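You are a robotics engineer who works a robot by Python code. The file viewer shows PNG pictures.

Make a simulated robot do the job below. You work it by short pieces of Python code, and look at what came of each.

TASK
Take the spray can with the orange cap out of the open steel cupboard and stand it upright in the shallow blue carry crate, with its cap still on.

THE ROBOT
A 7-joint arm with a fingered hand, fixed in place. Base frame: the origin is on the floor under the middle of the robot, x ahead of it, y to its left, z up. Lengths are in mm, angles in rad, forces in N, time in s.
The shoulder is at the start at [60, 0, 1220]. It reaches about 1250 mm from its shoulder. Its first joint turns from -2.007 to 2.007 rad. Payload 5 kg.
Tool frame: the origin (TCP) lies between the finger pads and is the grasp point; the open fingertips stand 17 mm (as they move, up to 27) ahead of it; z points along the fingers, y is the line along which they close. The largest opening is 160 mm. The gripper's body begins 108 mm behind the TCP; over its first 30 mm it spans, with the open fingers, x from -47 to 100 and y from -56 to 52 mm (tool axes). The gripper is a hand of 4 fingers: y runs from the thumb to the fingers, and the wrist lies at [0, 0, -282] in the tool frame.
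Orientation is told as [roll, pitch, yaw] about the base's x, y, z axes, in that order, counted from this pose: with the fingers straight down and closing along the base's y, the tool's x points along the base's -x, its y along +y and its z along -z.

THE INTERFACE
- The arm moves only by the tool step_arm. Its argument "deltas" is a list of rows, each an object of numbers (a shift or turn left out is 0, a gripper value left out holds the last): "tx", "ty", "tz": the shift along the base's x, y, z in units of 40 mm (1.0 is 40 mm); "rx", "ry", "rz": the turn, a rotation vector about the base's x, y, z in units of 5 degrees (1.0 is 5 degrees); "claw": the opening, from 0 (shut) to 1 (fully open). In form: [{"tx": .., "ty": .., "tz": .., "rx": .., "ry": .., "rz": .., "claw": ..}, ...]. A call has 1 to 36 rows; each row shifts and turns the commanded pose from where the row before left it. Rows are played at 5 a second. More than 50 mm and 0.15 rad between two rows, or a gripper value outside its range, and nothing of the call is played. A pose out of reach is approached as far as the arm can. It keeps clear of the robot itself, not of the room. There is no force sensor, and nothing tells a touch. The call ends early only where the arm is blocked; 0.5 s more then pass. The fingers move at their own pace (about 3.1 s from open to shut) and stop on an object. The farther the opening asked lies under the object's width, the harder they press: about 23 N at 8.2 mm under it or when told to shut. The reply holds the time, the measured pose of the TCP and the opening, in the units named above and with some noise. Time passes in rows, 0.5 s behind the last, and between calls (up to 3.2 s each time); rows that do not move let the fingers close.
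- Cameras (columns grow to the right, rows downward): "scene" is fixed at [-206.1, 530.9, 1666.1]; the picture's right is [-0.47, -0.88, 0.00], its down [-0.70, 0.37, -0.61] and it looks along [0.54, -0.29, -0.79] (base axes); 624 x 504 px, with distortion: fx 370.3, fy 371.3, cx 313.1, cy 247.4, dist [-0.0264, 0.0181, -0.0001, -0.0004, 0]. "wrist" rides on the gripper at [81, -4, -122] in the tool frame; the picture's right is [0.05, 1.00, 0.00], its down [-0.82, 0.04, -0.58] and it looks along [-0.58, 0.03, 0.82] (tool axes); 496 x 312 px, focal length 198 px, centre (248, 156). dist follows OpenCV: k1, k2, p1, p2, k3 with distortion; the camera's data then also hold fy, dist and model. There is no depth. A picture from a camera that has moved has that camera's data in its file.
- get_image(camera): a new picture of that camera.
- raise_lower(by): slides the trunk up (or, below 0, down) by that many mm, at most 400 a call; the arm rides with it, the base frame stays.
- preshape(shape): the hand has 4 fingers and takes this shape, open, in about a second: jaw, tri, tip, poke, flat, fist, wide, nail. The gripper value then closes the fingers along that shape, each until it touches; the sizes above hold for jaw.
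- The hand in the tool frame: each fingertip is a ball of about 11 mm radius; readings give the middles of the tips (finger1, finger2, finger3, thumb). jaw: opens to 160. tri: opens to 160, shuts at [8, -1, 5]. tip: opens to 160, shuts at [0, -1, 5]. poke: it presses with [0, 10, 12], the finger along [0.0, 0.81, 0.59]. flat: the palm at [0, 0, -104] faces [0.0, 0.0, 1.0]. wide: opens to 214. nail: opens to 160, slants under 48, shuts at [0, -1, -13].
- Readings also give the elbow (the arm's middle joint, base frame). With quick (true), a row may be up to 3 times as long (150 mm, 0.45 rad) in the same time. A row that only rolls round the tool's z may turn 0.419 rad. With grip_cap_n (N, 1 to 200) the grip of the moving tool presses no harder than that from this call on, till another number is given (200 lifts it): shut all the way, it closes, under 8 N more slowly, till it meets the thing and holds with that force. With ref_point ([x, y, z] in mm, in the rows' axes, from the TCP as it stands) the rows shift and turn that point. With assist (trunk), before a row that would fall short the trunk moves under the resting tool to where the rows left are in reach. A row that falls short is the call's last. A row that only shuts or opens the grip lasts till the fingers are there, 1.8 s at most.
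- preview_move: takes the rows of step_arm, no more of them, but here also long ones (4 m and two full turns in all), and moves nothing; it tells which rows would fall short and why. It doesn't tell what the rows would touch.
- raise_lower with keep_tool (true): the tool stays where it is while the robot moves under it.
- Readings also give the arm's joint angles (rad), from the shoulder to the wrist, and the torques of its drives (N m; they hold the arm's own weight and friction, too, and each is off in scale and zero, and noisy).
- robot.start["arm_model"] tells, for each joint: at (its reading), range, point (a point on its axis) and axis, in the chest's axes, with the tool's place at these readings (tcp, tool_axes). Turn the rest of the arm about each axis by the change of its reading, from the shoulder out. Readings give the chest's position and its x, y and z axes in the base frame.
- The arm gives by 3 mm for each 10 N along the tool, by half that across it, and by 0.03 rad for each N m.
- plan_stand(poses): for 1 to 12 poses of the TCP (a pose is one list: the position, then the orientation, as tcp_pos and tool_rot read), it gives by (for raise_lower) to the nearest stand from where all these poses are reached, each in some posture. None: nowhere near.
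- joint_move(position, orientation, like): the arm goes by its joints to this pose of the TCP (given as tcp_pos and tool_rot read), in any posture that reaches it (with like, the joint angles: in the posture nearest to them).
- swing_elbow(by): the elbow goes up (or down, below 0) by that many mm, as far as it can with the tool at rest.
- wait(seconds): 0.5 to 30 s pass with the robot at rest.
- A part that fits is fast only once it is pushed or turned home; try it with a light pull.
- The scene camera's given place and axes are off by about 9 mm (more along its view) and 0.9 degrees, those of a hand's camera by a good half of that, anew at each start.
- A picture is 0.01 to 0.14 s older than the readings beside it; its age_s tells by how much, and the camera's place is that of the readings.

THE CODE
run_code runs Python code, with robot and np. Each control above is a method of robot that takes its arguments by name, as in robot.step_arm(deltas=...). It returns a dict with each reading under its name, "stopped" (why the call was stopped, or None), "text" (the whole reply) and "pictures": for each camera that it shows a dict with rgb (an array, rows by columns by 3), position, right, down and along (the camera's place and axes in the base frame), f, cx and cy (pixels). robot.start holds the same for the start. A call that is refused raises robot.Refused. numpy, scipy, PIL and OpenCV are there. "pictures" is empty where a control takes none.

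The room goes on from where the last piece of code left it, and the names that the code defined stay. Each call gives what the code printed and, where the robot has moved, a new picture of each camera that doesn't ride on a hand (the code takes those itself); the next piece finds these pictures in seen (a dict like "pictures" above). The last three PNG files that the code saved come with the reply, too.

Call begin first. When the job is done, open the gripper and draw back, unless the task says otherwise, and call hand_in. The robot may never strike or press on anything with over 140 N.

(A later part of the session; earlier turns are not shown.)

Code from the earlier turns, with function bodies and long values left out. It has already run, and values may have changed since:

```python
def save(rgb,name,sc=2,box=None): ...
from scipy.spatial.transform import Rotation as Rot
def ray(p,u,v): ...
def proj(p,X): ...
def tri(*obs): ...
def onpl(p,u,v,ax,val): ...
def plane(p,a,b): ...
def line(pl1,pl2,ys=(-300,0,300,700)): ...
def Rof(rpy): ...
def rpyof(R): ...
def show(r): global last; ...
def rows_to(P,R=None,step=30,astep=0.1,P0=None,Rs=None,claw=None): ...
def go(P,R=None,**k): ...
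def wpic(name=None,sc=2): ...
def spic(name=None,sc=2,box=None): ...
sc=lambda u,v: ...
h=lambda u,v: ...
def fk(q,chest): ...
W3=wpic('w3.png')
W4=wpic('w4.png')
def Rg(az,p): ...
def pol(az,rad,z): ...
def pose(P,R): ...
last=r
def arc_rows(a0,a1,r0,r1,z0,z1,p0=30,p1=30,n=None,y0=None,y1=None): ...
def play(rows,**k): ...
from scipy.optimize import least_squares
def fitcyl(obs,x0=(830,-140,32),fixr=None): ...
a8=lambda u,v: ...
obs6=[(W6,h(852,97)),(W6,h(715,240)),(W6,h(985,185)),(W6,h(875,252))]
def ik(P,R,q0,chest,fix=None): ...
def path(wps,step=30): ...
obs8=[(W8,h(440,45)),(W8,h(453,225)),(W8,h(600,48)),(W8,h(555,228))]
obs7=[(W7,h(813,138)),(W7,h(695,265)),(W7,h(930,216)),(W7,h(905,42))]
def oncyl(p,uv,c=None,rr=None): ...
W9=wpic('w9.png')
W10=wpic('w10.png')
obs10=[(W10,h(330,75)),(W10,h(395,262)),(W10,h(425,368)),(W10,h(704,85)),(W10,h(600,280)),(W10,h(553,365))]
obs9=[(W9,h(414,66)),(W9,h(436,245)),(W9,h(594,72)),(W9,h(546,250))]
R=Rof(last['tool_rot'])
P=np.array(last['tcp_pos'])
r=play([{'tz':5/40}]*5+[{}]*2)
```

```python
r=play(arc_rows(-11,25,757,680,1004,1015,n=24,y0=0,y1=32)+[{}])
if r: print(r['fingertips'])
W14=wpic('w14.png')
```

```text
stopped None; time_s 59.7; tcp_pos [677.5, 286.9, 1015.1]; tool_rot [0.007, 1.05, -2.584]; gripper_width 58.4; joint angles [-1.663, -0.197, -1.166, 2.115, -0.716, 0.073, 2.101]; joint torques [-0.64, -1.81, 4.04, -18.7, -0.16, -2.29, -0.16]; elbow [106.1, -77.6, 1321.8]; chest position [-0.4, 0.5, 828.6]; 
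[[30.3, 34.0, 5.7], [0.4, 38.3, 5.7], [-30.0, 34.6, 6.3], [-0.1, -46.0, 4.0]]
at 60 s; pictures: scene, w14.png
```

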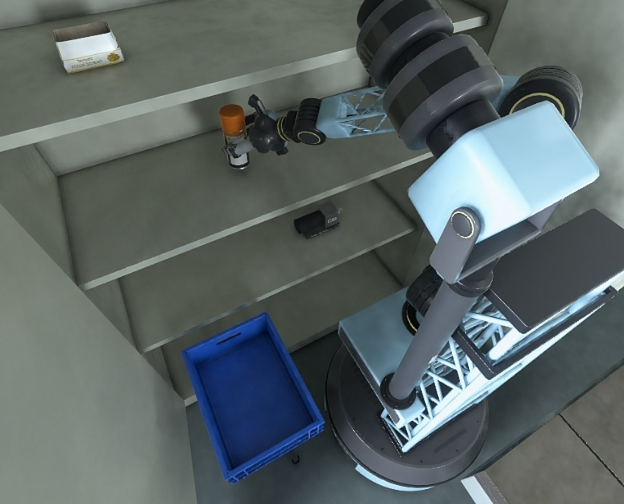

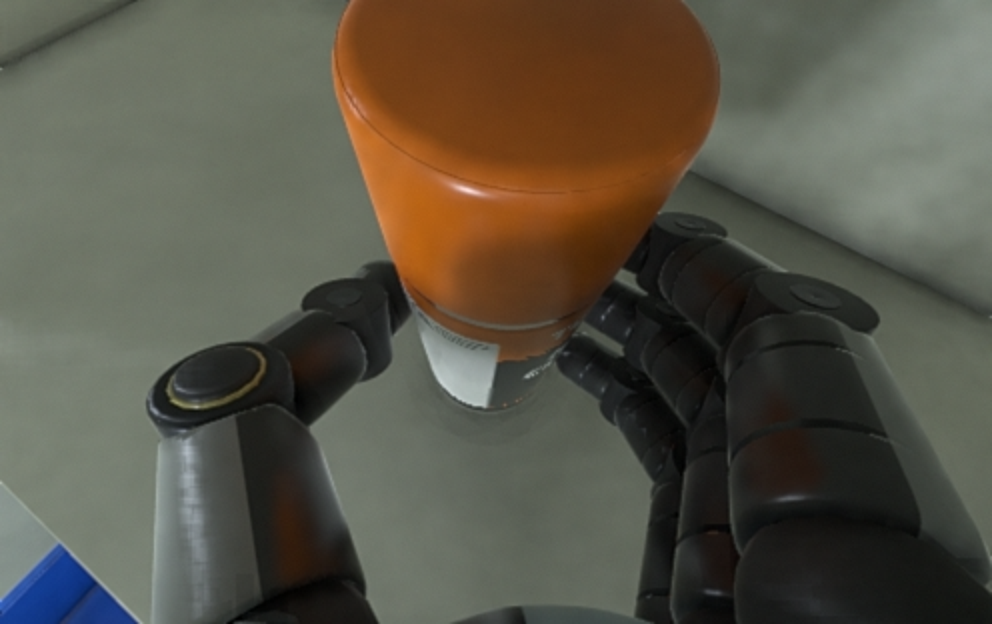

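```python
r=play(arc_rows(25,72,680,610,1015,1010,n=24,y0=32,y1=72,p0=30,p1=34)+[{}])
if r: print(r['fingertips'])
W15=wpic('w15.png')
```

```text
stopped None; time_s 65.1; tcp_pos [247.0, 581.0, 1011.1]; tool_rot [-0.002, 0.975, -1.879]; gripper_width 58.2; joint angles [-1.672, -0.218, -0.356, 2.211, -0.532, 0.182, 2.068]; joint torques [-0.73, -10.77, 1.34, -18.97, -0.18, -2.33, -0.1]; elbow [81.4, -63.7, 1322.3]; chest position [-0.6, 0.6, 828.4]; 
[[30.3, 34.0, 5.7], [0.4, 38.3, 5.7], [-30.9, 34.5, 5.9], [-0.1, -46.0, 4.0]]
at 65 s; pictures: scene, w15.png
```

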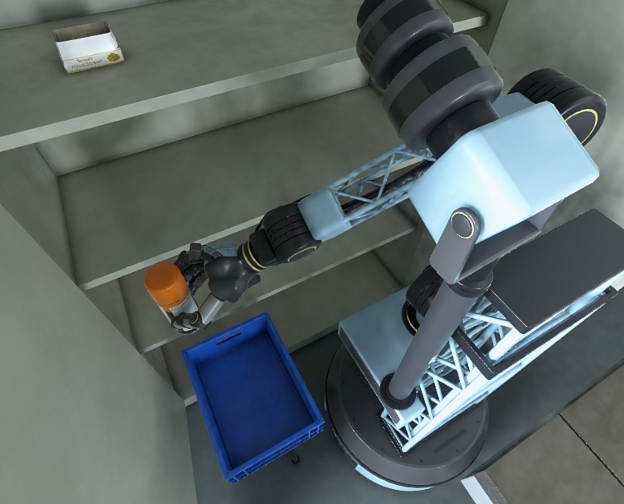

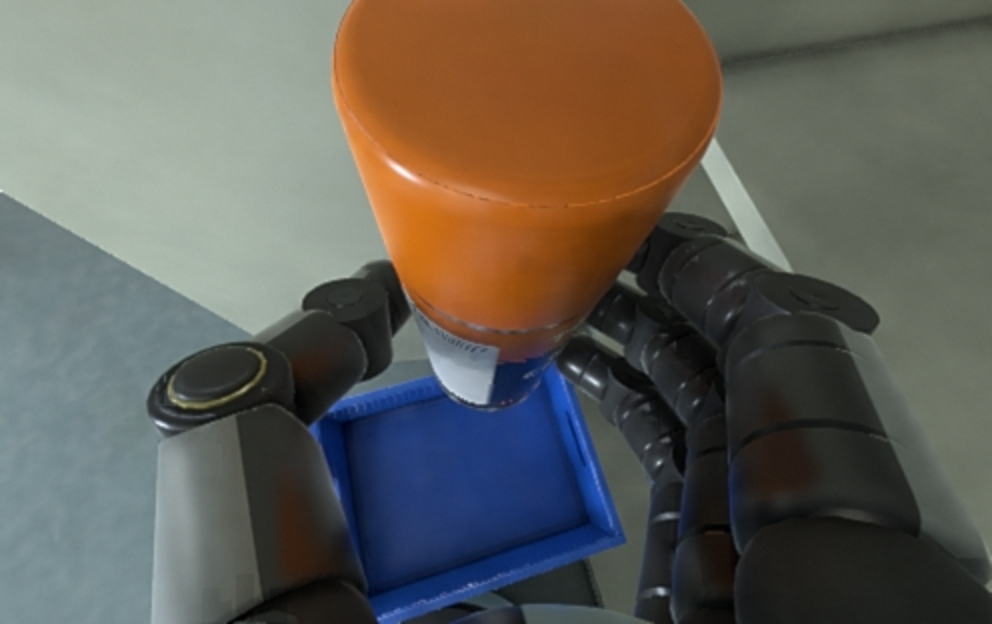

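```python
r=play(path([([225,565,640],Rg(70,35))],step=25)+[{}])
W16=wpic('w16.png'); S4=spic('s4.png',4,(160,290,360,504))
def totool(p,r):
    R=Rof(r['tool_rot']);P=np.array(r['tcp_pos'])
    q=dict(p);q['position']=R.T@(p['position']-P)
    for k in('right','down','along'):q[k]=R.T@p[k]
    return q
WT=totool(W16,last); print({k:np.round(WT[k],3).tolist() for k in('position','right','down','along')})
save(W16['rgb'],'a.png',5,(150,0,380,220))
```

```text
NOT PLAYED would fall short: row 10, 11, 12, 13, 14, 15 (row 10: the arm would meet the robot's body; short by 18.0 mm and 0.0 rad; another posture of the arm reaches the last pose; with assist the robot looks for a place from which the rows are in reach)
fingertips at the last pose, as now bent (base frame): [[265.0, 573.0, 662.0], [263.0, 555.0, 638.0], [253.0, 540.0, 613.0], [183.0, 583.0, 639.0]]
{'position': [81.869, -4.051, -123.906], 'right': [0.049, 0.999, -0.001], 'down': [-0.816, 0.04, -0.577], 'along': [-0.576, 0.03, 0.817]}
at 65 s; pictures: scene, w16.png, s4.png, a.png
```

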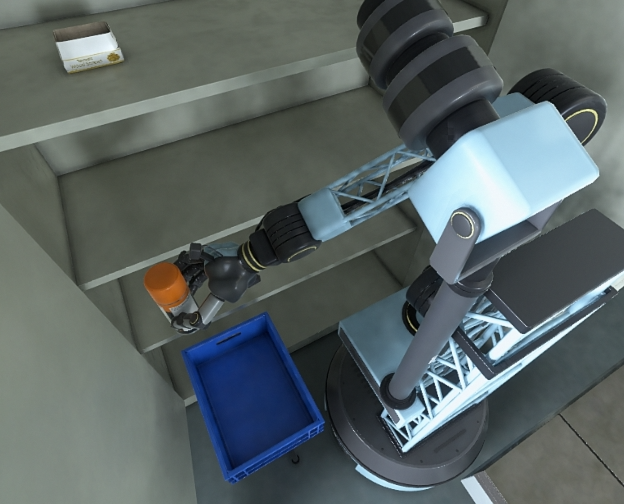

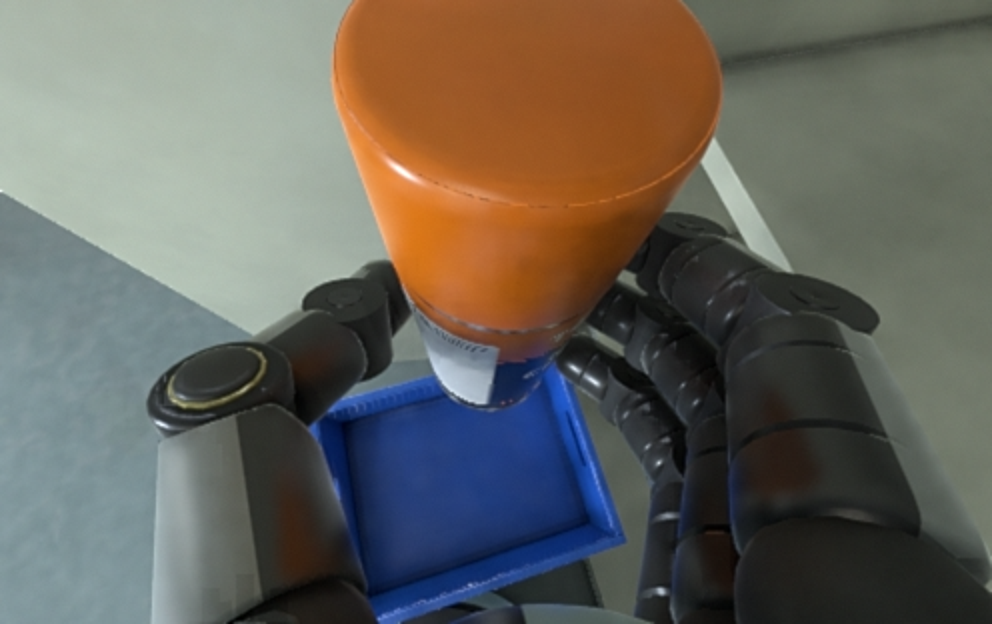

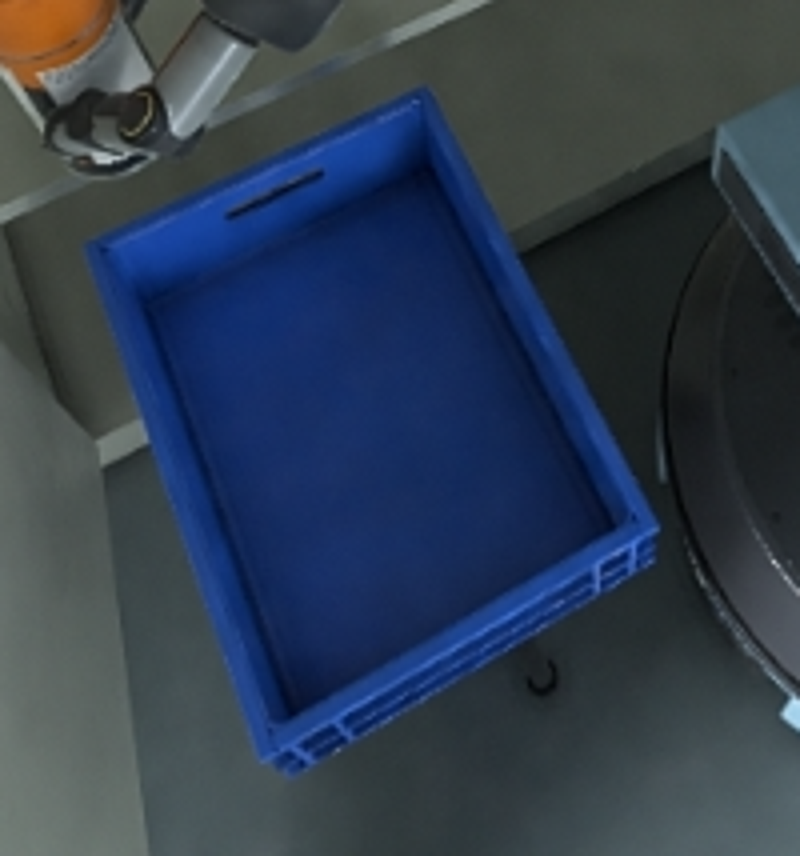

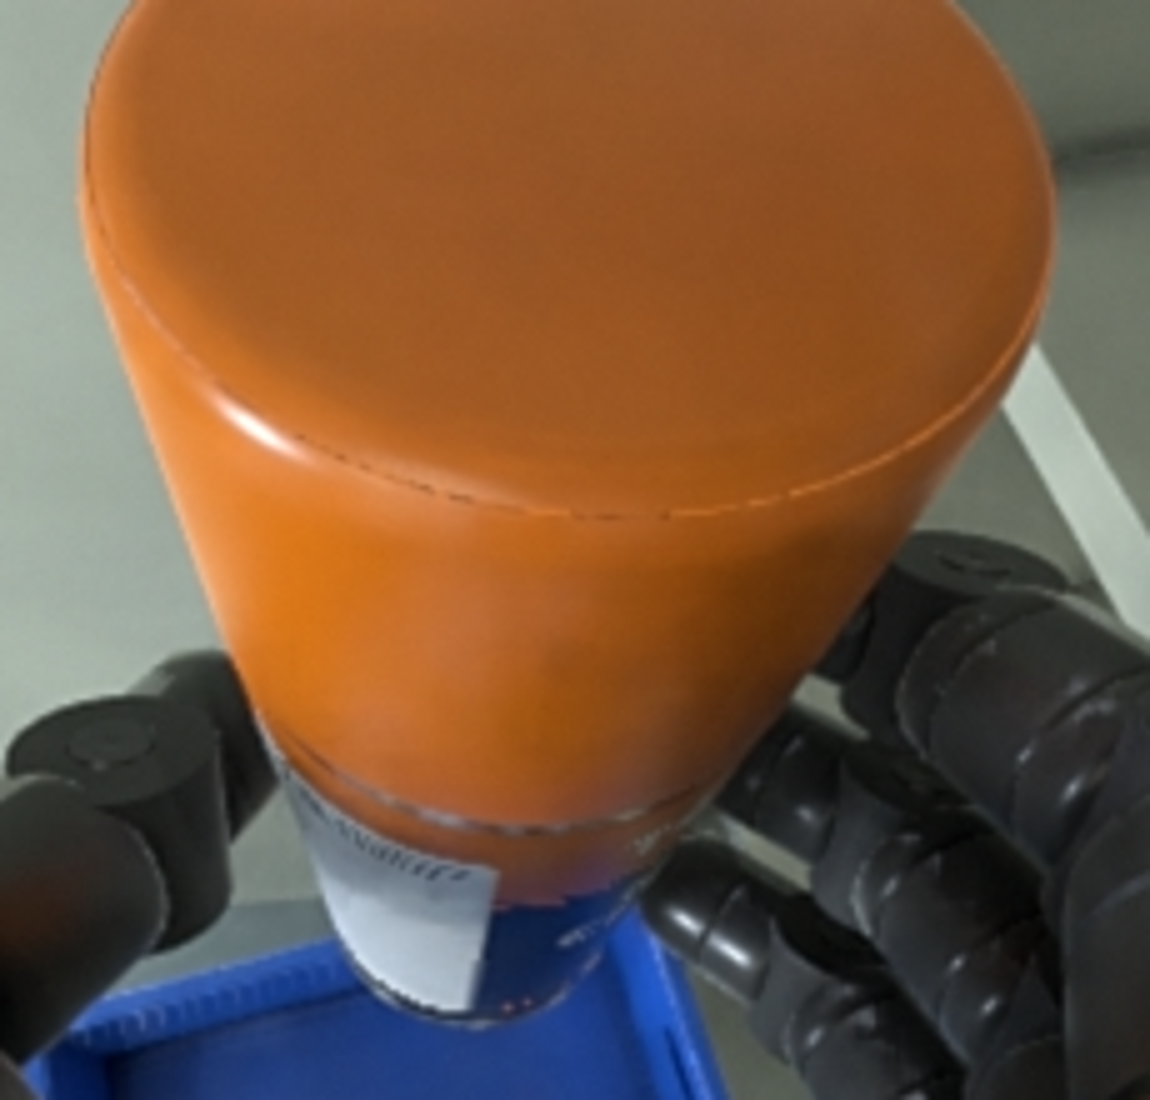

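```python
for yaw in (70,85,100,115):
  for (x,y) in ((230,565),(270,570)):
    rows=path([([x,y,850],Rg(yaw,36)),([x,y,495],Rg(yaw,36))],step=30)
    print(yaw,x,y,len(rows),robot.preview_move(deltas=rows)['text'].split('\n')[0][:170])
a5=lambda u,v:(150+u/5-.5,v/5-.5)
def fitcan(p,top,seam,base,sil,dims=None):
    # world frame: centre c at 79 mm above base, tilt angles
    def model(x):
        ax=Rot.from_rotvec([x[3],x[4],0]).apply([0,0,1]);return x[:3],ax
    def res(x):
        c,ax=model(x);e=[]
        ht,hs,rt=(dims if dims is not None else (x[5],x[6],x[7]))
        for pts,hh,rr in ((top,ht,rt),(seam,hs,32.3),(base,0,32.3)):
            cc=c+ax*(hh-79)
            for uv in pts:
                o,d=ray(p,*uv);t=(cc-o)@ax/(d@ax);e.append((np.linalg.norm(o+t*d-cc)-rr)*100/t)
        for uv in sil:
            o,d=ray(p,*uv);n=np.cross(d,ax);n/=np.linalg.norm(n);e.append(abs((c-o)@n)-32.3)
        return e
    x0=np.r_[p['position']+np.array(p['along'])*148,0,0]
    o=least_squares(res,x0,x_scale=[1,1,1,.01,.01]);c,ax=model(o.x);return c,ax,np.sqrt(np.mean(o.fun**2))
top16=[a5(*q) for q in [(130,5),(88,130),(100,228),(170,335),(300,437),(450,497),(610,517),(790,497),(920,440),(1010,350),(1053,230),(1030,110),(960,5)]]
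seam16=[a5(*q) for q in [(290,745),(350,787),(430,817),(530,829),(620,820),(700,795)]]
base16=[a5(*q) for q in [(375,995),(420,1021),(480,1029),(540,1015)]]
sil16=[a5(*q) for q in [(128,350),(228,640),(305,840),(325,915),(965,450),(830,655),(635,905)]]
top10=[h(*q) for q in [(330,3),(326,35),(345,80),(400,120),(460,143),(530,153),(600,146),(660,124),(700,90),(710,55),(695,5)]]
seam10=[h(*q) for q in [(400,270),(430,292),(470,307),(510,311),(550,305),(585,290)]]
base10=[h(*q) for q in [(450,402),(485,415),(520,407)]]
sil10=[o[1] for o in obs10]
np.set_printoptions(precision=3,suppress=True)
for dims in ((173,126,31.5),(172,125,32)):
    print('W10',fitcan(W10,top10,seam10,base10,sil10,dims))
    print('W16',fitcan(W16,top16,seam16,base16,sil16,dims))
print(last['tcp_pos'])
```

```text
70 230 565 18 would fall short: row 3, 4, 5, 6, 7, 8, 9, 10, 11, 12, 13, 14, 15, 16, 17, 18 (row 3: the arm would meet the robot's body; short by 8.0 mm and 0.0 rad; another posture of
70 270 570 18 would fall short: row 9, 10, 11, 12, 13, 14, 15, 16, 17, 18 (row 9: the arm would meet the robot's body; short by 20.0 mm and 0.0 rad; another posture of the arm reaches 
85 230 565 18 would fall short: row 8, 10, 11, 12, 13, 14, 15, 16, 17, 18 (row 8: the arm would meet the robot's body; short by 6.0 mm and 0.0 rad; another posture of the arm reaches t
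85 270 570 18 would fall short: row 3 (row 3: joint 1 at its end (1 is at the shoulder); short by 14.0 mm and 0.017 rad; another posture of the arm reaches the last pose; with assist t
100 230 565 19 would fall short: row 9 (row 9: the arm would meet the robot's body; short by 30.0 mm and 0.0 rad; another posture of the arm reaches the last pose; with assist the robot
100 270 570 19 would fall short: row 8 (row 8: the arm would meet the robot's body; short by 28.0 mm and 0.0 rad; another posture of the arm reaches the last pose; with assist the robot
115 230 565 22 would fall short: row 10 (row 10: the arm would meet the robot's body; short by 11.0 mm and 0.052 rad; another posture of the arm reaches the last pose; with assist the r
115 270 570 22 would fall short: row 9 (row 9: the arm would meet the robot's body; short by 11.0 mm and 0.052 rad; another posture of the arm reaches the last pose; with assist the rob
W10 (array([ 807.002, -143.257,  975.761]), array([ 0.019, -0.01 ,  1.   ]), np.float64(0.46966395768587677))
W16 (array([ 248.236,  584.043, 1009.483]), array([0.029, 0.029, 0.999]), np.float64(0.39886653565480634))
W10 (array([ 806.993, -143.29 ,  976.314]), array([ 0.027, -0.01 ,  1.   ]), np.float64(0.48517199487443174))
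W16 (array([ 248.307,  584.05 , 1009.985]), array([0.031, 0.036, 0.999]), np.float64(0.524898075806485))
[247.0, 581.0, 1011.1]
at 65 s; pictures: scene
```

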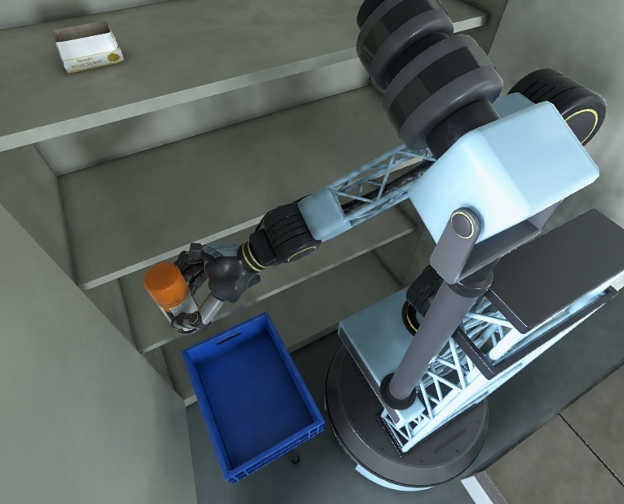

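```python
for yaw in (60,72,85,95):
  for (x0,y0) in ((300,560),(340,550),(380,530)):
    rows=path([([x0,y0,990],Rg(yaw,34)),([x0,y0,680],Rg(yaw,34)),([240,565,630],Rg(max(yaw,72),35)),([240,565,495],Rg(max(yaw,72),35))],step=30)
    print(yaw,x0,y0,len(rows),robot.preview_move(deltas=rows)['text'].split('\n')[0][:150])
```

```text
60 300 560 22 would fall short: row 5, 6, 7, 8, 9, 10, 11, 12, 13, 14, 15, 16, 17, 18, 19, 20, 21, 22 (row 5: the arm would meet the robot's body; short by 25.0 mm 
60 340 550 24 would fall short: row 6, 7, 8, 9, 10, 11, 12, 13, 14, 15, 16, 17, 18, 19, 20, 21, 22, 23, 24 (row 6: the arm would meet the robot's body; short by 27.
60 380 530 27 every row is in reach
72 300 560 22 would fall short: row 10, 12, 13, 14, 15, 16, 17, 18 (row 10: the arm would meet the robot's body; short by 19.0 mm and 0.0 rad; another posture of th
72 340 550 24 would fall short: row 11, 18, 19, 20, 21, 22, 23, 24 (row 11: the arm would meet the robot's body; short by 27.0 mm and 0.0 rad; another posture of th
72 380 530 27 would fall short: row 21, 22, 26, 27 (row 21: the arm would meet the robot's body; short by 25.0 mm and 0.0 rad; another posture of the arm reaches th
85 300 560 22 would fall short: row 9 (row 9: the arm would meet the robot's body; short by 5.0 mm and 0.0 rad; another posture of the arm reaches the last pose; wi
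85 340 550 24 would fall short: row 10 (row 10: the arm would meet the robot's body; short by 18.0 mm and 0.0 rad; another posture of the arm reaches the last pose;
85 380 530 27 would fall short: row 11 (row 11: the arm would meet the robot's body; short by 27.0 mm and 0.0 rad; another posture of the arm reaches the last pose;
95 300 560 24 would fall short: row 11 (row 11: the arm would meet the robot's body; short by 24.0 mm and 0.0 rad; another posture of the arm reaches the last pose;
95 340 550 25 would fall short: row 10 (row 10: the arm would meet the robot's body; short by 16.0 mm and 0.0 rad; another posture of the arm reaches the last pose;
95 380 530 27 would fall short: row 10 (row 10: the arm would meet the robot's body; short by 19.0 mm and 0.0 rad; another posture of the arm reaches the last pose;
at 65 s; pictures: scene
```

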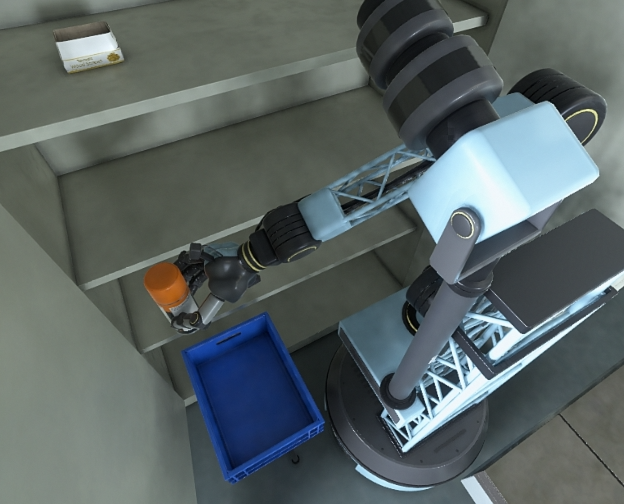

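```python
np.set_printoptions(precision=1,suppress=True)
rows=path([([380,530,990],Rg(60,34)),([380,530,680],Rg(60,34))],step=30)
r=play(rows)
if r: print(r['fingertips'])
W17=wpic('w17.png')
for yaw in (72,85,95):
  for x in (220,250):
    rows=path([([x,565,630],Rg(yaw,35)),([x,565,490],Rg(yaw,35))],step=20)
    print(yaw,x,len(rows),robot.preview_move(deltas=rows)['text'].split('\n')[0][:150])
```

```text
stopped None; time_s 70.0; tcp_pos [381.0, 530.8, 681.1]; tool_rot [0.007, 0.982, -2.093]; gripper_width 57.6; joint angles [-1.089, 0.391, -0.079, 2.501, -0.056, -0.733, 1.618]; joint torques [-0.06, -25.58, -0.76, -8.3, 0.13, -2.53, -0.18]; elbow [170.8, 202.1, 1276.7]; chest position [-0.6, 0.6, 828.6]; 
[[30.3, 34.0, 5.7], [0.4, 38.3, 5.7], [-30.9, 34.5, 5.9], [-0.5, -45.1, 4.6]]
72 220 16 every row is in reach
72 250 15 every row is in reach
85 220 16 every row is in reach
85 250 15 every row is in reach
95 220 16 every row is in reach
95 250 15 every row is in reach
at 70 s; pictures: scene, w17.png
```

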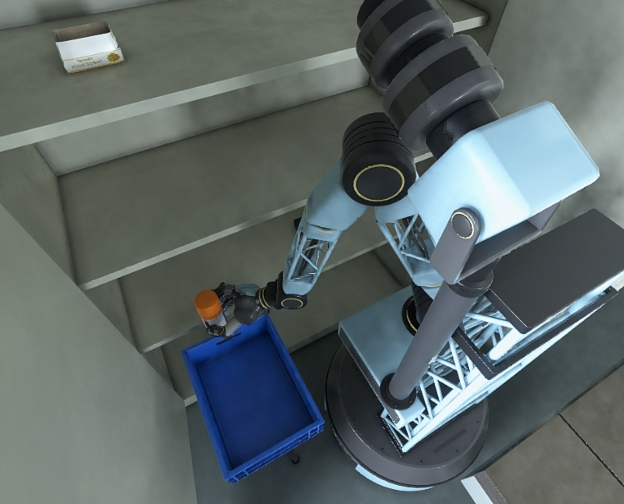

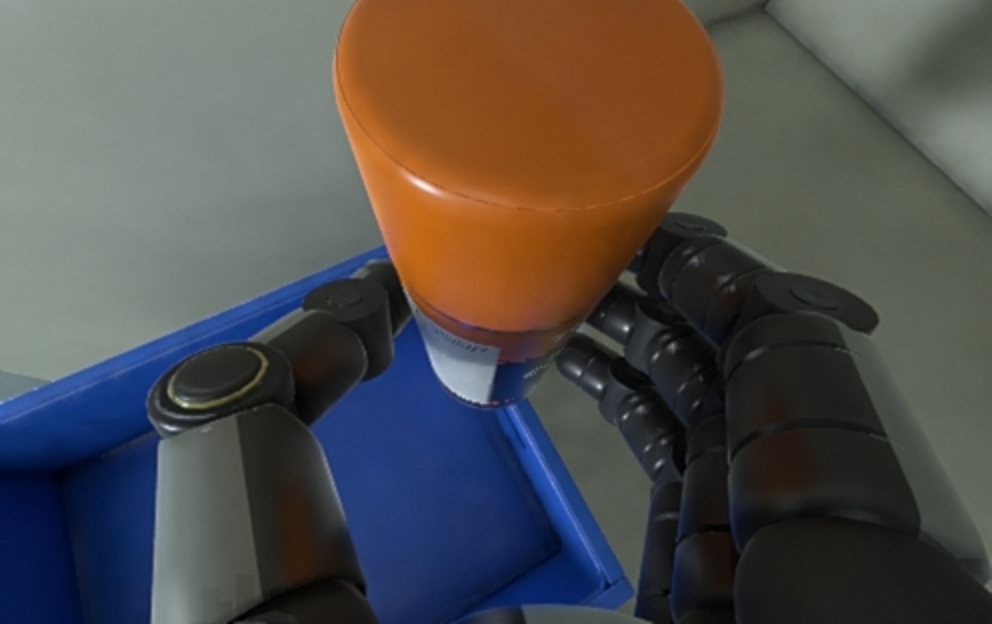

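```python
r=play(path([([220,562,665],Rg(76,33.5)),([220,562,565],Rg(76,33.5))],step=20)+[{}])
W18=wpic('w18.png'); S5=spic('s5.png',4,(160,290,360,504))
```

```text
NOT PLAYED would fall short: row 7, 9 (row 7: joint 4 at its end (1 is at the shoulder); short by 19.0 mm and 0.035 rad; another posture of the arm reaches the last pose; with assist the robot looks for a place from which the rows are in reach)
fingertips at the last pose, as now bent (base frame): [[258.0, 574.0, 586.0], [258.0, 556.0, 561.0], [250.0, 541.0, 536.0], [177.0, 575.0, 562.0]]
at 70 s; pictures: scene, w18.png, s5.png
```

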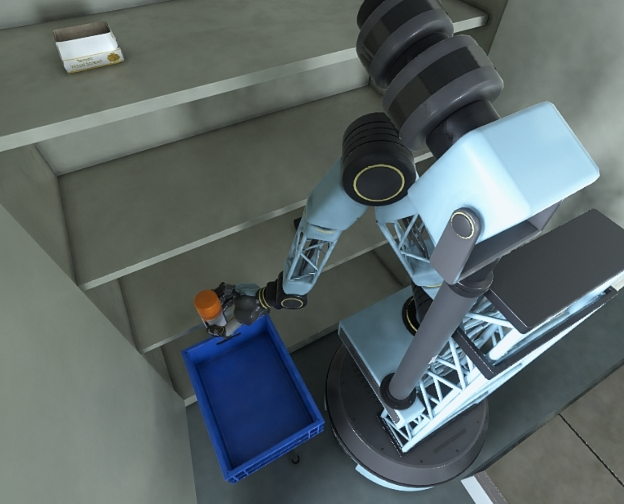

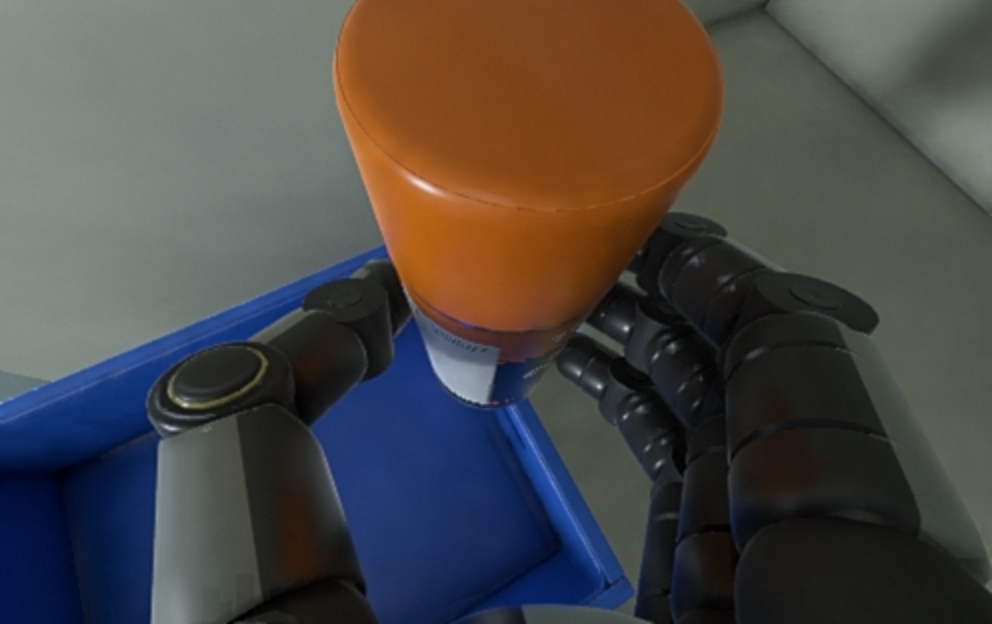

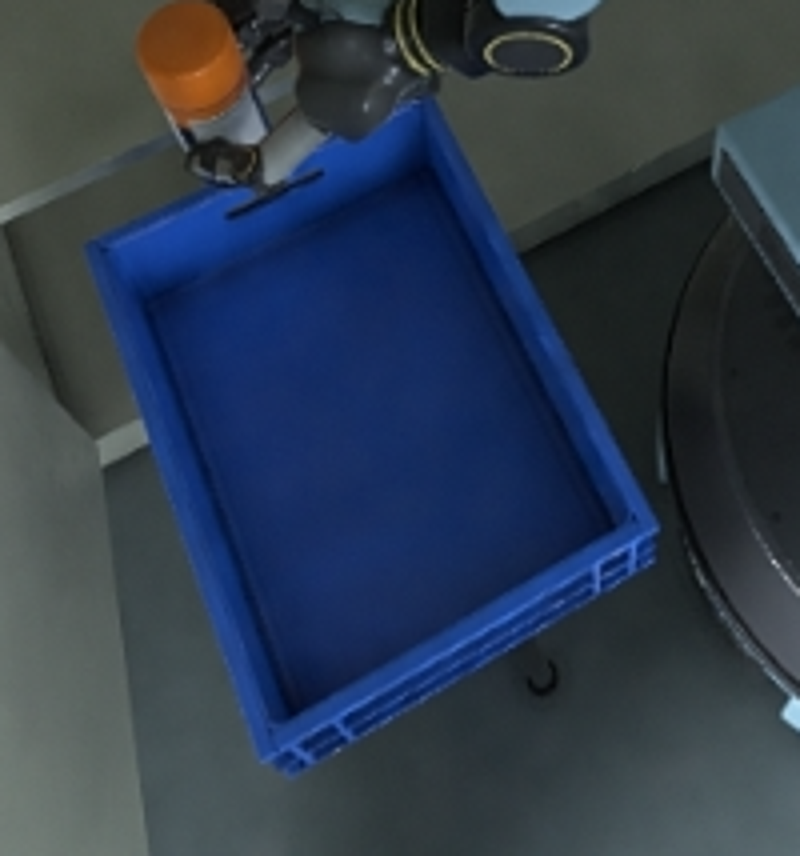

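```python
r=play(path([([235,572,650],Rg(90,33.5)),([235,572,565],Rg(90,33.5))],step=20)+[{}])
W18=wpic('w18.png'); S5=spic('s5.png',4,(160,290,360,504))
```

```text
stopped None; time_s 73.2; tcp_pos [235.2, 571.8, 562.3]; tool_rot [-0.011, 0.983, -1.583]; gripper_width 57.4; joint angles [-1.091, 0.702, -0.002, 2.48, -0.471, -1.019, 1.557]; joint torques [-0.75, -31.83, 0.75, -3.65, 0.1, -2.61, -0.09]; elbow [223.3, 313.2, 1179.9]; chest position [-0.5, 0.9, 829.0];
at 73 s; pictures: scene, w18.png, s5.png
```

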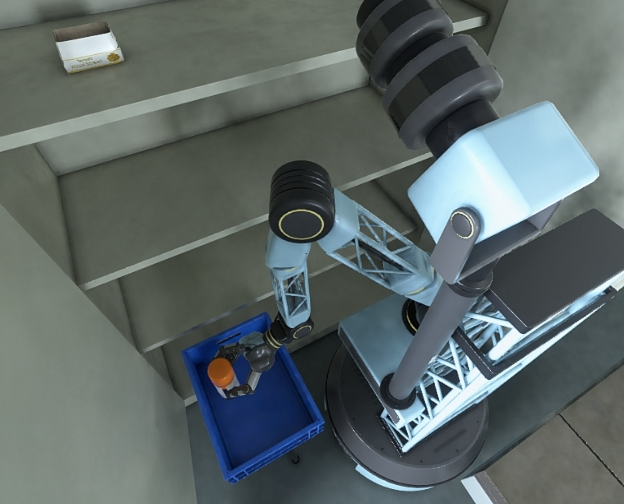

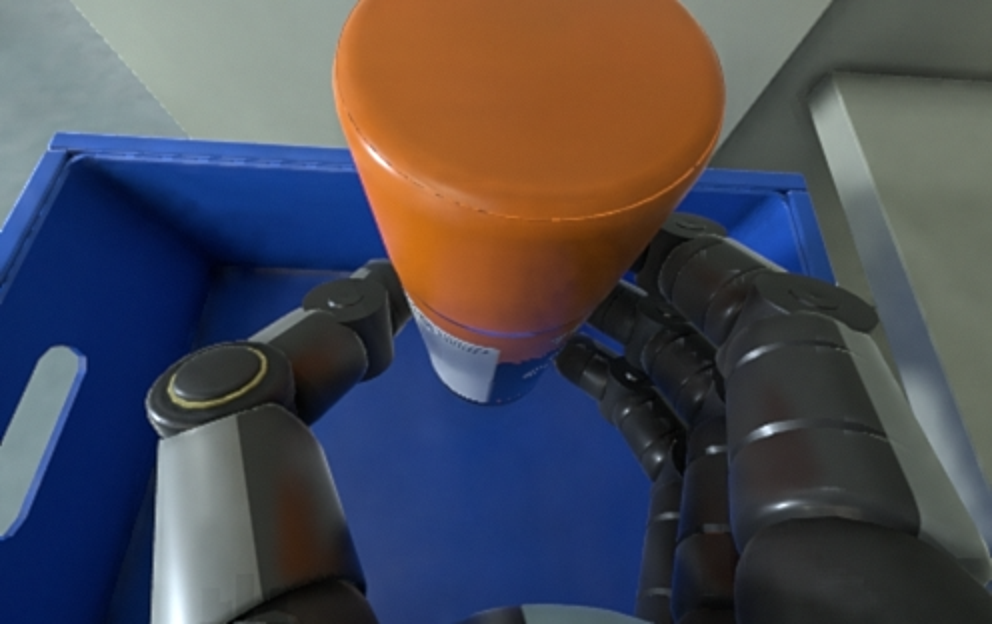

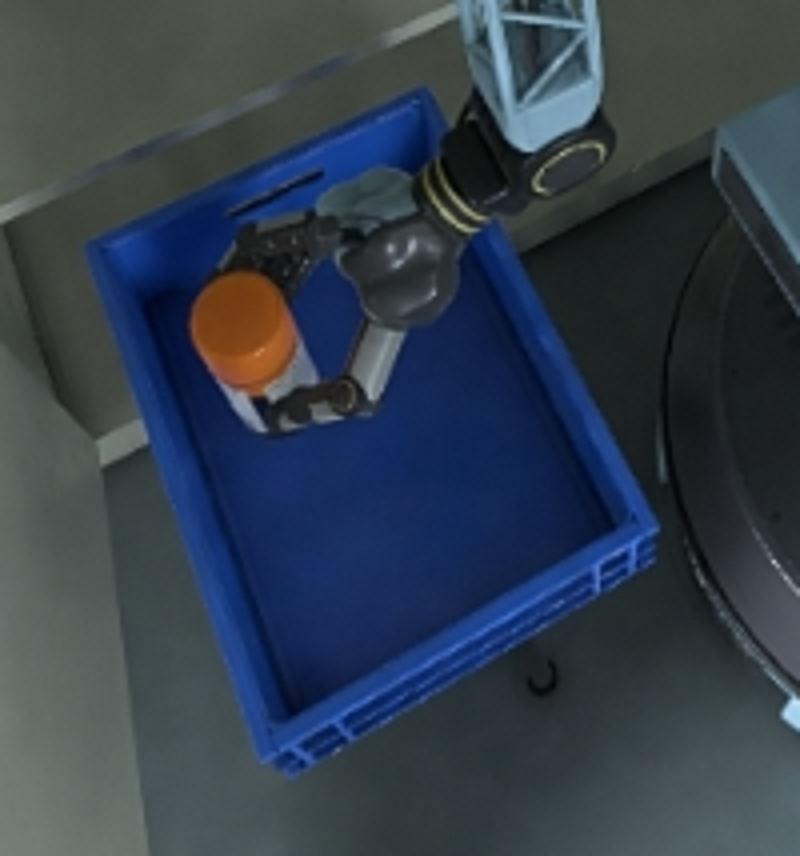

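```python
np.set_printoptions(precision=3,suppress=True)
top18=[h(*q) for q in [(358,3),(338,55),(342,100),(372,145),(420,185),(480,210),(560,220),(630,208),(690,172),(724,100),(712,45),(683,3)]]
seam18=[h(*q) for q in [(416,300),(445,320),(480,333),(520,337),(555,331),(580,320)]]
base18=[h(*q) for q in [(452,393),(470,403),(490,406),(515,401)]]
sil18=[h(*q) for q in [(352,152),(392,258),(420,335),(432,365),(688,185),(632,265),(555,360)]]
print(fitcan(W18,top18,seam18,base18,sil18,(173,126,31.5)))
print('near-left rim',tri((W18,*h(52,133)),(W4,*h(192,2))))
print('far-left rim',tri((W18,*h(805,176)),(W4,*h(809,52)),(W3,*h(645,381))))
for z in (410,415,420): print(z,onpl(W18,*h(217,266),2,z),onpl(W4,*h(343,288),2,z),onpl(W4,*h(629,304),2,z),onpl(W3,*h(611,315),2,z),onpl(W3,*h(422,307),2,z),onpl(W17,*h(559,546),2,z))
print(tri((W17,*h(559,546)),(W3,*h(422,307)),(W4,*h(629,304))))
print(tri((W17,*h(627,577)),(W3,*h(394,371)),(W4,*h(669,375))))
```

```text
(array([234.145, 574.911, 560.851]), array([0.029, 0.01 , 1.   ]), np.float64(0.42691693095642397))
near-left rim (array([  4.112, 667.592, 534.223]), [1.1, 1.1])
far-left rim (array([399.024, 665.4  , 532.675]), [1.5, 1.3, 2.5])
410 [ 13.123 656.095 410.   ] [ 11.062 384.135 410.   ] [385.353 379.484 410.   ] [389.973 654.033 410.   ] [389.692 384.537 410.   ] [379.615 386.318 410.   ]
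415 [ 16.879 653.637 415.   ] [ 13.156 387.351 415.   ] [383.142 382.753 415.   ] [386.5   652.108 415.   ] [386.221 385.529 415.   ] [379.21  387.506 415.   ]
420 [ 20.634 651.179 420.   ] [ 15.249 390.567 420.   ] [380.931 386.023 420.   ] [383.027 650.182 420.   ] [382.751 386.522 420.   ] [378.806 388.693 420.   ]
(array([378.74 , 388.862, 424.988]), [1.0, 1.4, 0.4])
(array([396.523, 374.758, 534.194]), [6.1, 3.7, 2.7])
at 73 s; pictures: none, as the robot has not moved
```

```python
np.set_printoptions(precision=1,suppress=True)
Rn=Rot.from_rotvec([-0.011,-0.019,0]).as_matrix()@Rof(last['tool_rot'])
r=play(path([([235,572,512],Rn)],step=10)+[{}])
base_t=last['joint torques'][5]
for i in range(12):
    r=robot.step_arm(deltas=[{'tz':-2/40}]); last=r
    t=r['joint torques'];print(r['time_s'],r['tcp_pos'],r['tool_rot'],t,r['gripper_width'])
    if t[5]>-1.6 or r['stopped']: break
W19=wpic('w19.png'); S6=spic('s6.png',4,(160,290,360,504))
```

```text
stopped None; time_s 74.7; tcp_pos [235.5, 571.3, 513.8]; tool_rot [0.031, 0.969, -1.549]; gripper_width 57.4; joint angles [-1.112, 0.824, -0.012, 2.445, -0.428, -1.089, 1.497]; joint torques [-0.62, -33.29, 1.0, -1.34, 0.01, -2.47, -0.11]; elbow [235.9, 355.0, 1133.9]; chest position [-0.5, 0.7, 828.2]; 
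75.2 [235.4, 571.0, 510.6] [0.027, 0.965, -1.55] [-0.38, -32.82, 1.11, -1.62, -0.04, -2.66, -0.22] 57.4
75.7 [235.8, 569.7, 508.1] [0.028, 0.968, -1.55] [-0.16, -32.94, 1.07, -1.46, -0.06, -2.66, -0.22] 57.4
76.2 [235.0, 571.4, 507.4] [0.027, 0.967, -1.549] [-0.06, -33.26, 0.82, -1.42, -0.04, -2.66, -0.15] 57.4
76.7 [234.8, 571.5, 505.0] [0.027, 0.967, -1.549] [-0.56, -33.56, 1.06, -1.47, -0.05, -2.7, -0.11] 57.4
77.2 [236.8, 571.0, 502.9] [0.027, 0.968, -1.55] [-0.18, -33.32, 1.15, -1.5, -0.14, -2.62, -0.13] 57.4
77.9 [235.1, 569.7, 500.9] [0.028, 0.967, -1.55] [-0.69, -33.41, 1.12, -1.1, -0.05, -2.68, -0.14] 57.4
78.3 [234.4, 570.6, 499.4] [0.027, 0.97, -1.549] [-0.44, -33.03, 0.87, -1.32, -0.04, -2.65, -0.15] 57.4
79.1 [235.4, 570.3, 495.5] [0.027, 0.97, -1.549] [0.0, -33.18, 0.85, -1.18, -0.16, -2.67, -0.18] 58.1
79.8 [235.7, 571.0, 495.1] [0.029, 0.967, -1.551] [-0.89, -33.74, 1.22, -0.83, -0.02, -2.7, -0.15] 58.1
80.3 [235.3, 571.9, 492.8] [0.029, 0.967, -1.551] [-0.25, -33.35, 1.35, -1.24, -0.05, -2.65, -0.13] 58.1
80.9 [235.2, 571.6, 492.3] [0.029, 0.969, -1.549] [-0.3, -31.79, 1.55, -0.32, -0.17, -1.88, -0.2] 57.7
81.2 [236.1, 569.5, 492.3] [0.025, 0.971, -1.555] [-1.06, -28.51, 1.65, 0.49, -0.27, -0.56, -0.23] 57.7
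at 81 s; pictures: scene, w19.png, s6.png
```

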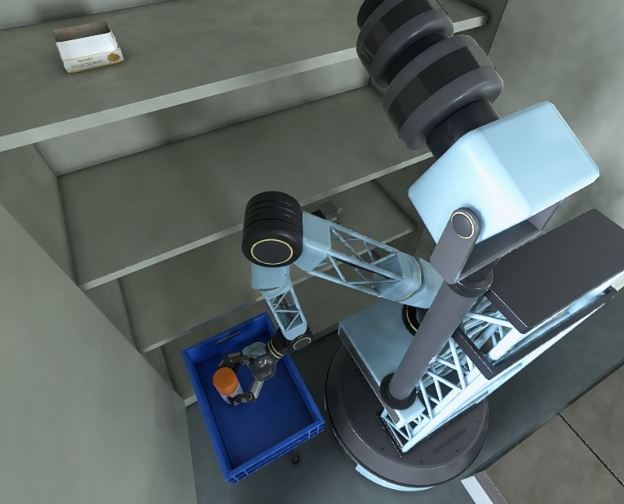

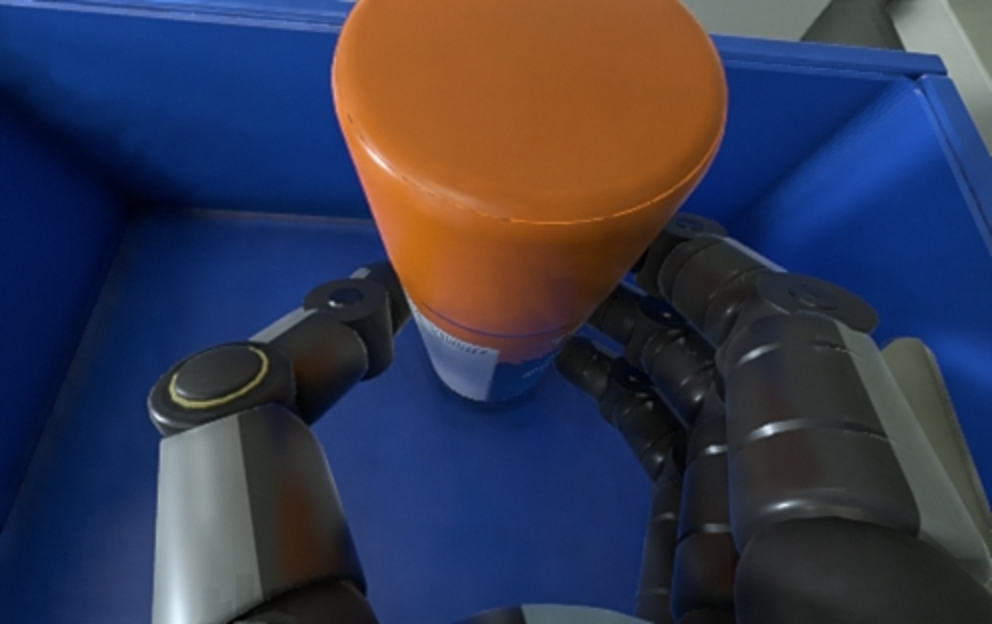

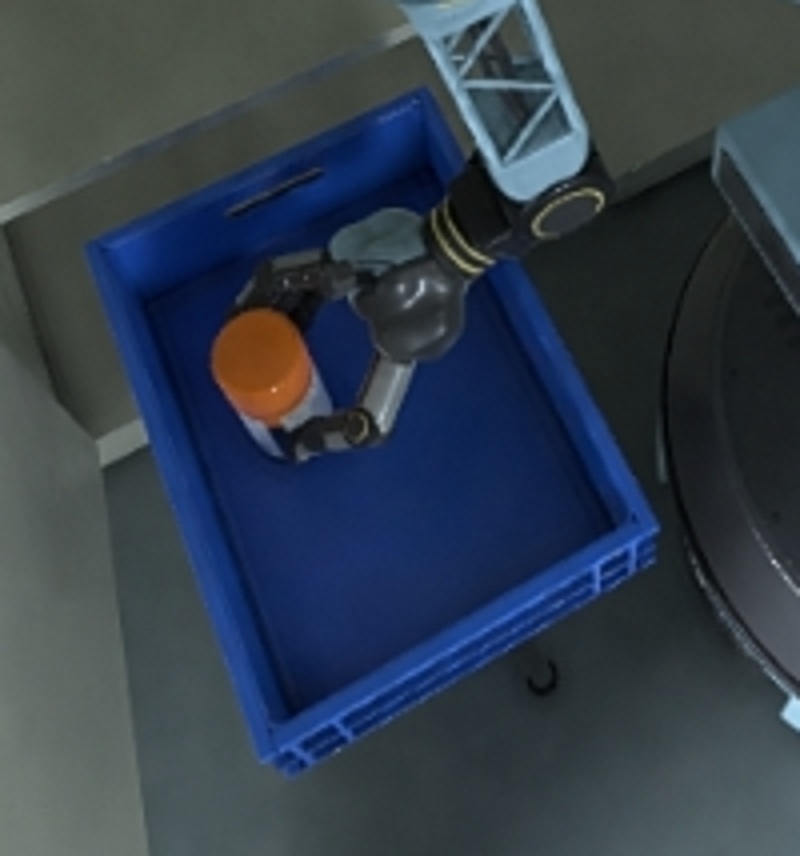

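```python
r=robot.step_arm(deltas=[{'tz':1.3/40},{}]);show(r)
r=robot.step_arm(deltas=[{'claw':66/160},{},{'claw':75/160},{},{'claw':130/160},{},{},{}]);show(r);print(r['fingertips'])
W20=wpic('w20.png'); S7=spic('s7.png',4,(160,290,360,504))
```

```text
stopped None; time_s 81.7; tcp_pos [236.2, 569.5, 492.4]; tool_rot [0.02, 0.972, -1.556]; gripper_width 57.7; joint angles [-1.101, 0.88, -0.003, 2.424, -0.424, -1.119, 1.48]; joint torques [-1.27, -30.38, 0.53, -0.57, -0.01, -1.29, -0.25]; elbow [247.8, 367.0, 1112.3]; chest position [-0.6, 0.6, 828.1]; 
stopped None; time_s 85.3; tcp_pos [234.6, 572.0, 490.9]; tool_rot [0.028, 0.969, -1.551]; gripper_width 130.2; joint angles [-1.105, 0.881, -0.005, 2.424, -0.419, -1.119, 1.475]; joint torques [-0.63, -31.8, 0.36, -0.3, -0.05, -1.85, -0.16]; elbow [242.8, 368.4, 1110.8]; chest position [-0.6, 0.7, 828.2]; 
[[30.1, 76.0, 6.5], [0.2, 74.9, 7.0], [-29.7, 75.0, 7.2], [-0.5, -77.0, 3.9]]
at 85 s; pictures: scene, w20.png, s7.png
```

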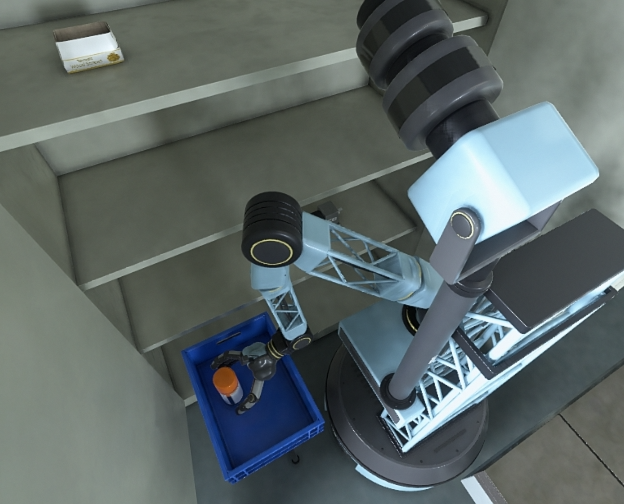

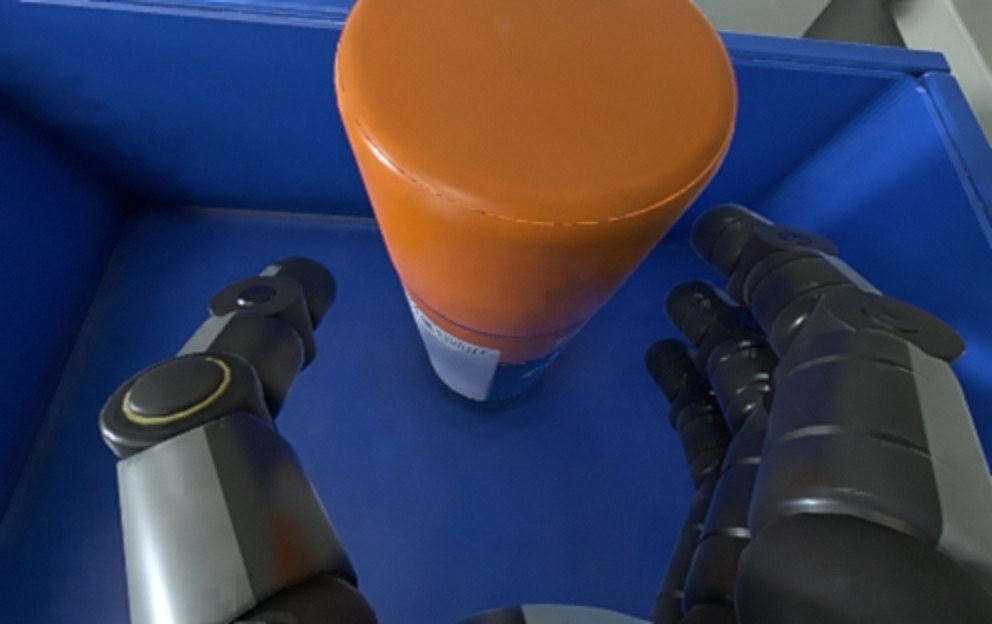

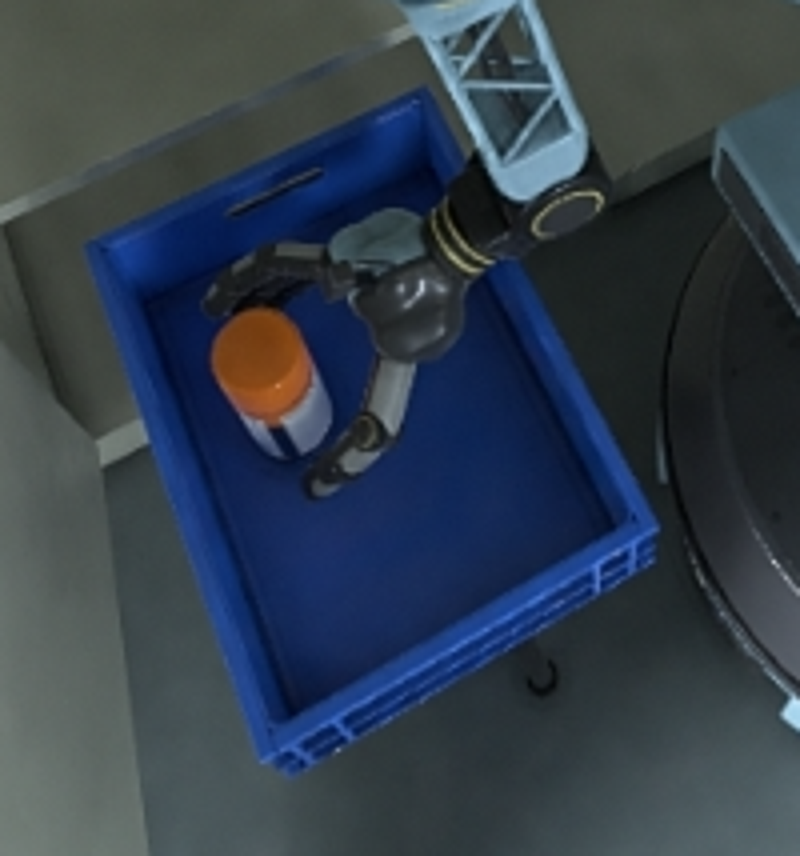

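```python
r=play(path([([236,570,680],Rg(90,35))],step=16))
if r:
    r=robot.step_arm(deltas=[{'claw':1.0},{},{}]);show(r)
    W21=wpic('w21.png')
    r=robot.raise_lower(by=100);show(r)
    r=robot.raise_lower(by=100);show(r)
    r=robot.wait(seconds=2);show(r)
    W22=wpic('w22.png'); S8=spic('s8.png',4,(160,290,360,504))
```

```text
stopped None; time_s 88.2; tcp_pos [235.3, 567.2, 680.9]; tool_rot [0.008, 0.961, -1.564]; gripper_width 130.2; joint angles [-1.093, 0.375, -0.002, 2.513, -0.59, -0.744, 1.737]; joint torques [0.15, -23.75, 0.73, -7.06, 0.24, -1.87, -0.16]; elbow [165.0, 200.7, 1277.8]; chest position [-0.6, 0.7, 828.6]; 
stopped None; time_s 89.5; tcp_pos [235.5, 567.2, 681.1]; tool_rot [0.006, 0.964, -1.563]; gripper_width 160.0; joint angles [-1.093, 0.375, -0.002, 2.513, -0.588, -0.745, 1.737]; joint torques [-0.6, -23.63, 0.38, -6.86, 0.22, -1.79, -0.1]; elbow [165.0, 200.7, 1277.8]; chest position [-0.6, 0.6, 828.6]; 
stopped None; time_s 91.3; tcp_pos [237.2, 569.3, 781.5]; tool_rot [0.008, 0.964, -1.563]; gripper_width 160.0; joint angles [-1.091, 0.37, -0.002, 2.513, -0.593, -0.74, 1.742]; joint torques [-0.26, -23.64, 0.8, -6.9, 0.21, -1.67, -0.12]; elbow [160.6, 194.8, 1377.4]; chest position [0.3, 0.0, 926.5]; 
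stopped None; time_s 93.1; tcp_pos [236.8, 568.1, 879.0]; tool_rot [0.006, 0.964, -1.563]; gripper_width 160.0; joint angles [-1.093, 0.377, -0.002, 2.513, -0.588, -0.745, 1.735]; joint torques [-0.2, -23.36, 0.67, -6.73, 0.13, -1.69, -0.09]; elbow [162.0, 196.6, 1475.3]; chest position [0.7, 0.4, 1027.8]; 
stopped None; time_s 95.1; tcp_pos [236.9, 568.3, 879.5]; tool_rot [0.006, 0.964, -1.563]; gripper_width 160.0; joint angles [-1.093, 0.375, 0.0, 2.513, -0.588, -0.745, 1.737]; joint torques [-0.24, -23.52, 0.6, -7.14, 0.24, -1.78, -0.13]; elbow [161.8, 196.8, 1477.0]; chest position [0.8, 0.6, 1027.8];
at 95 s; pictures: scene, w21.png, w22.png, s8.png
```

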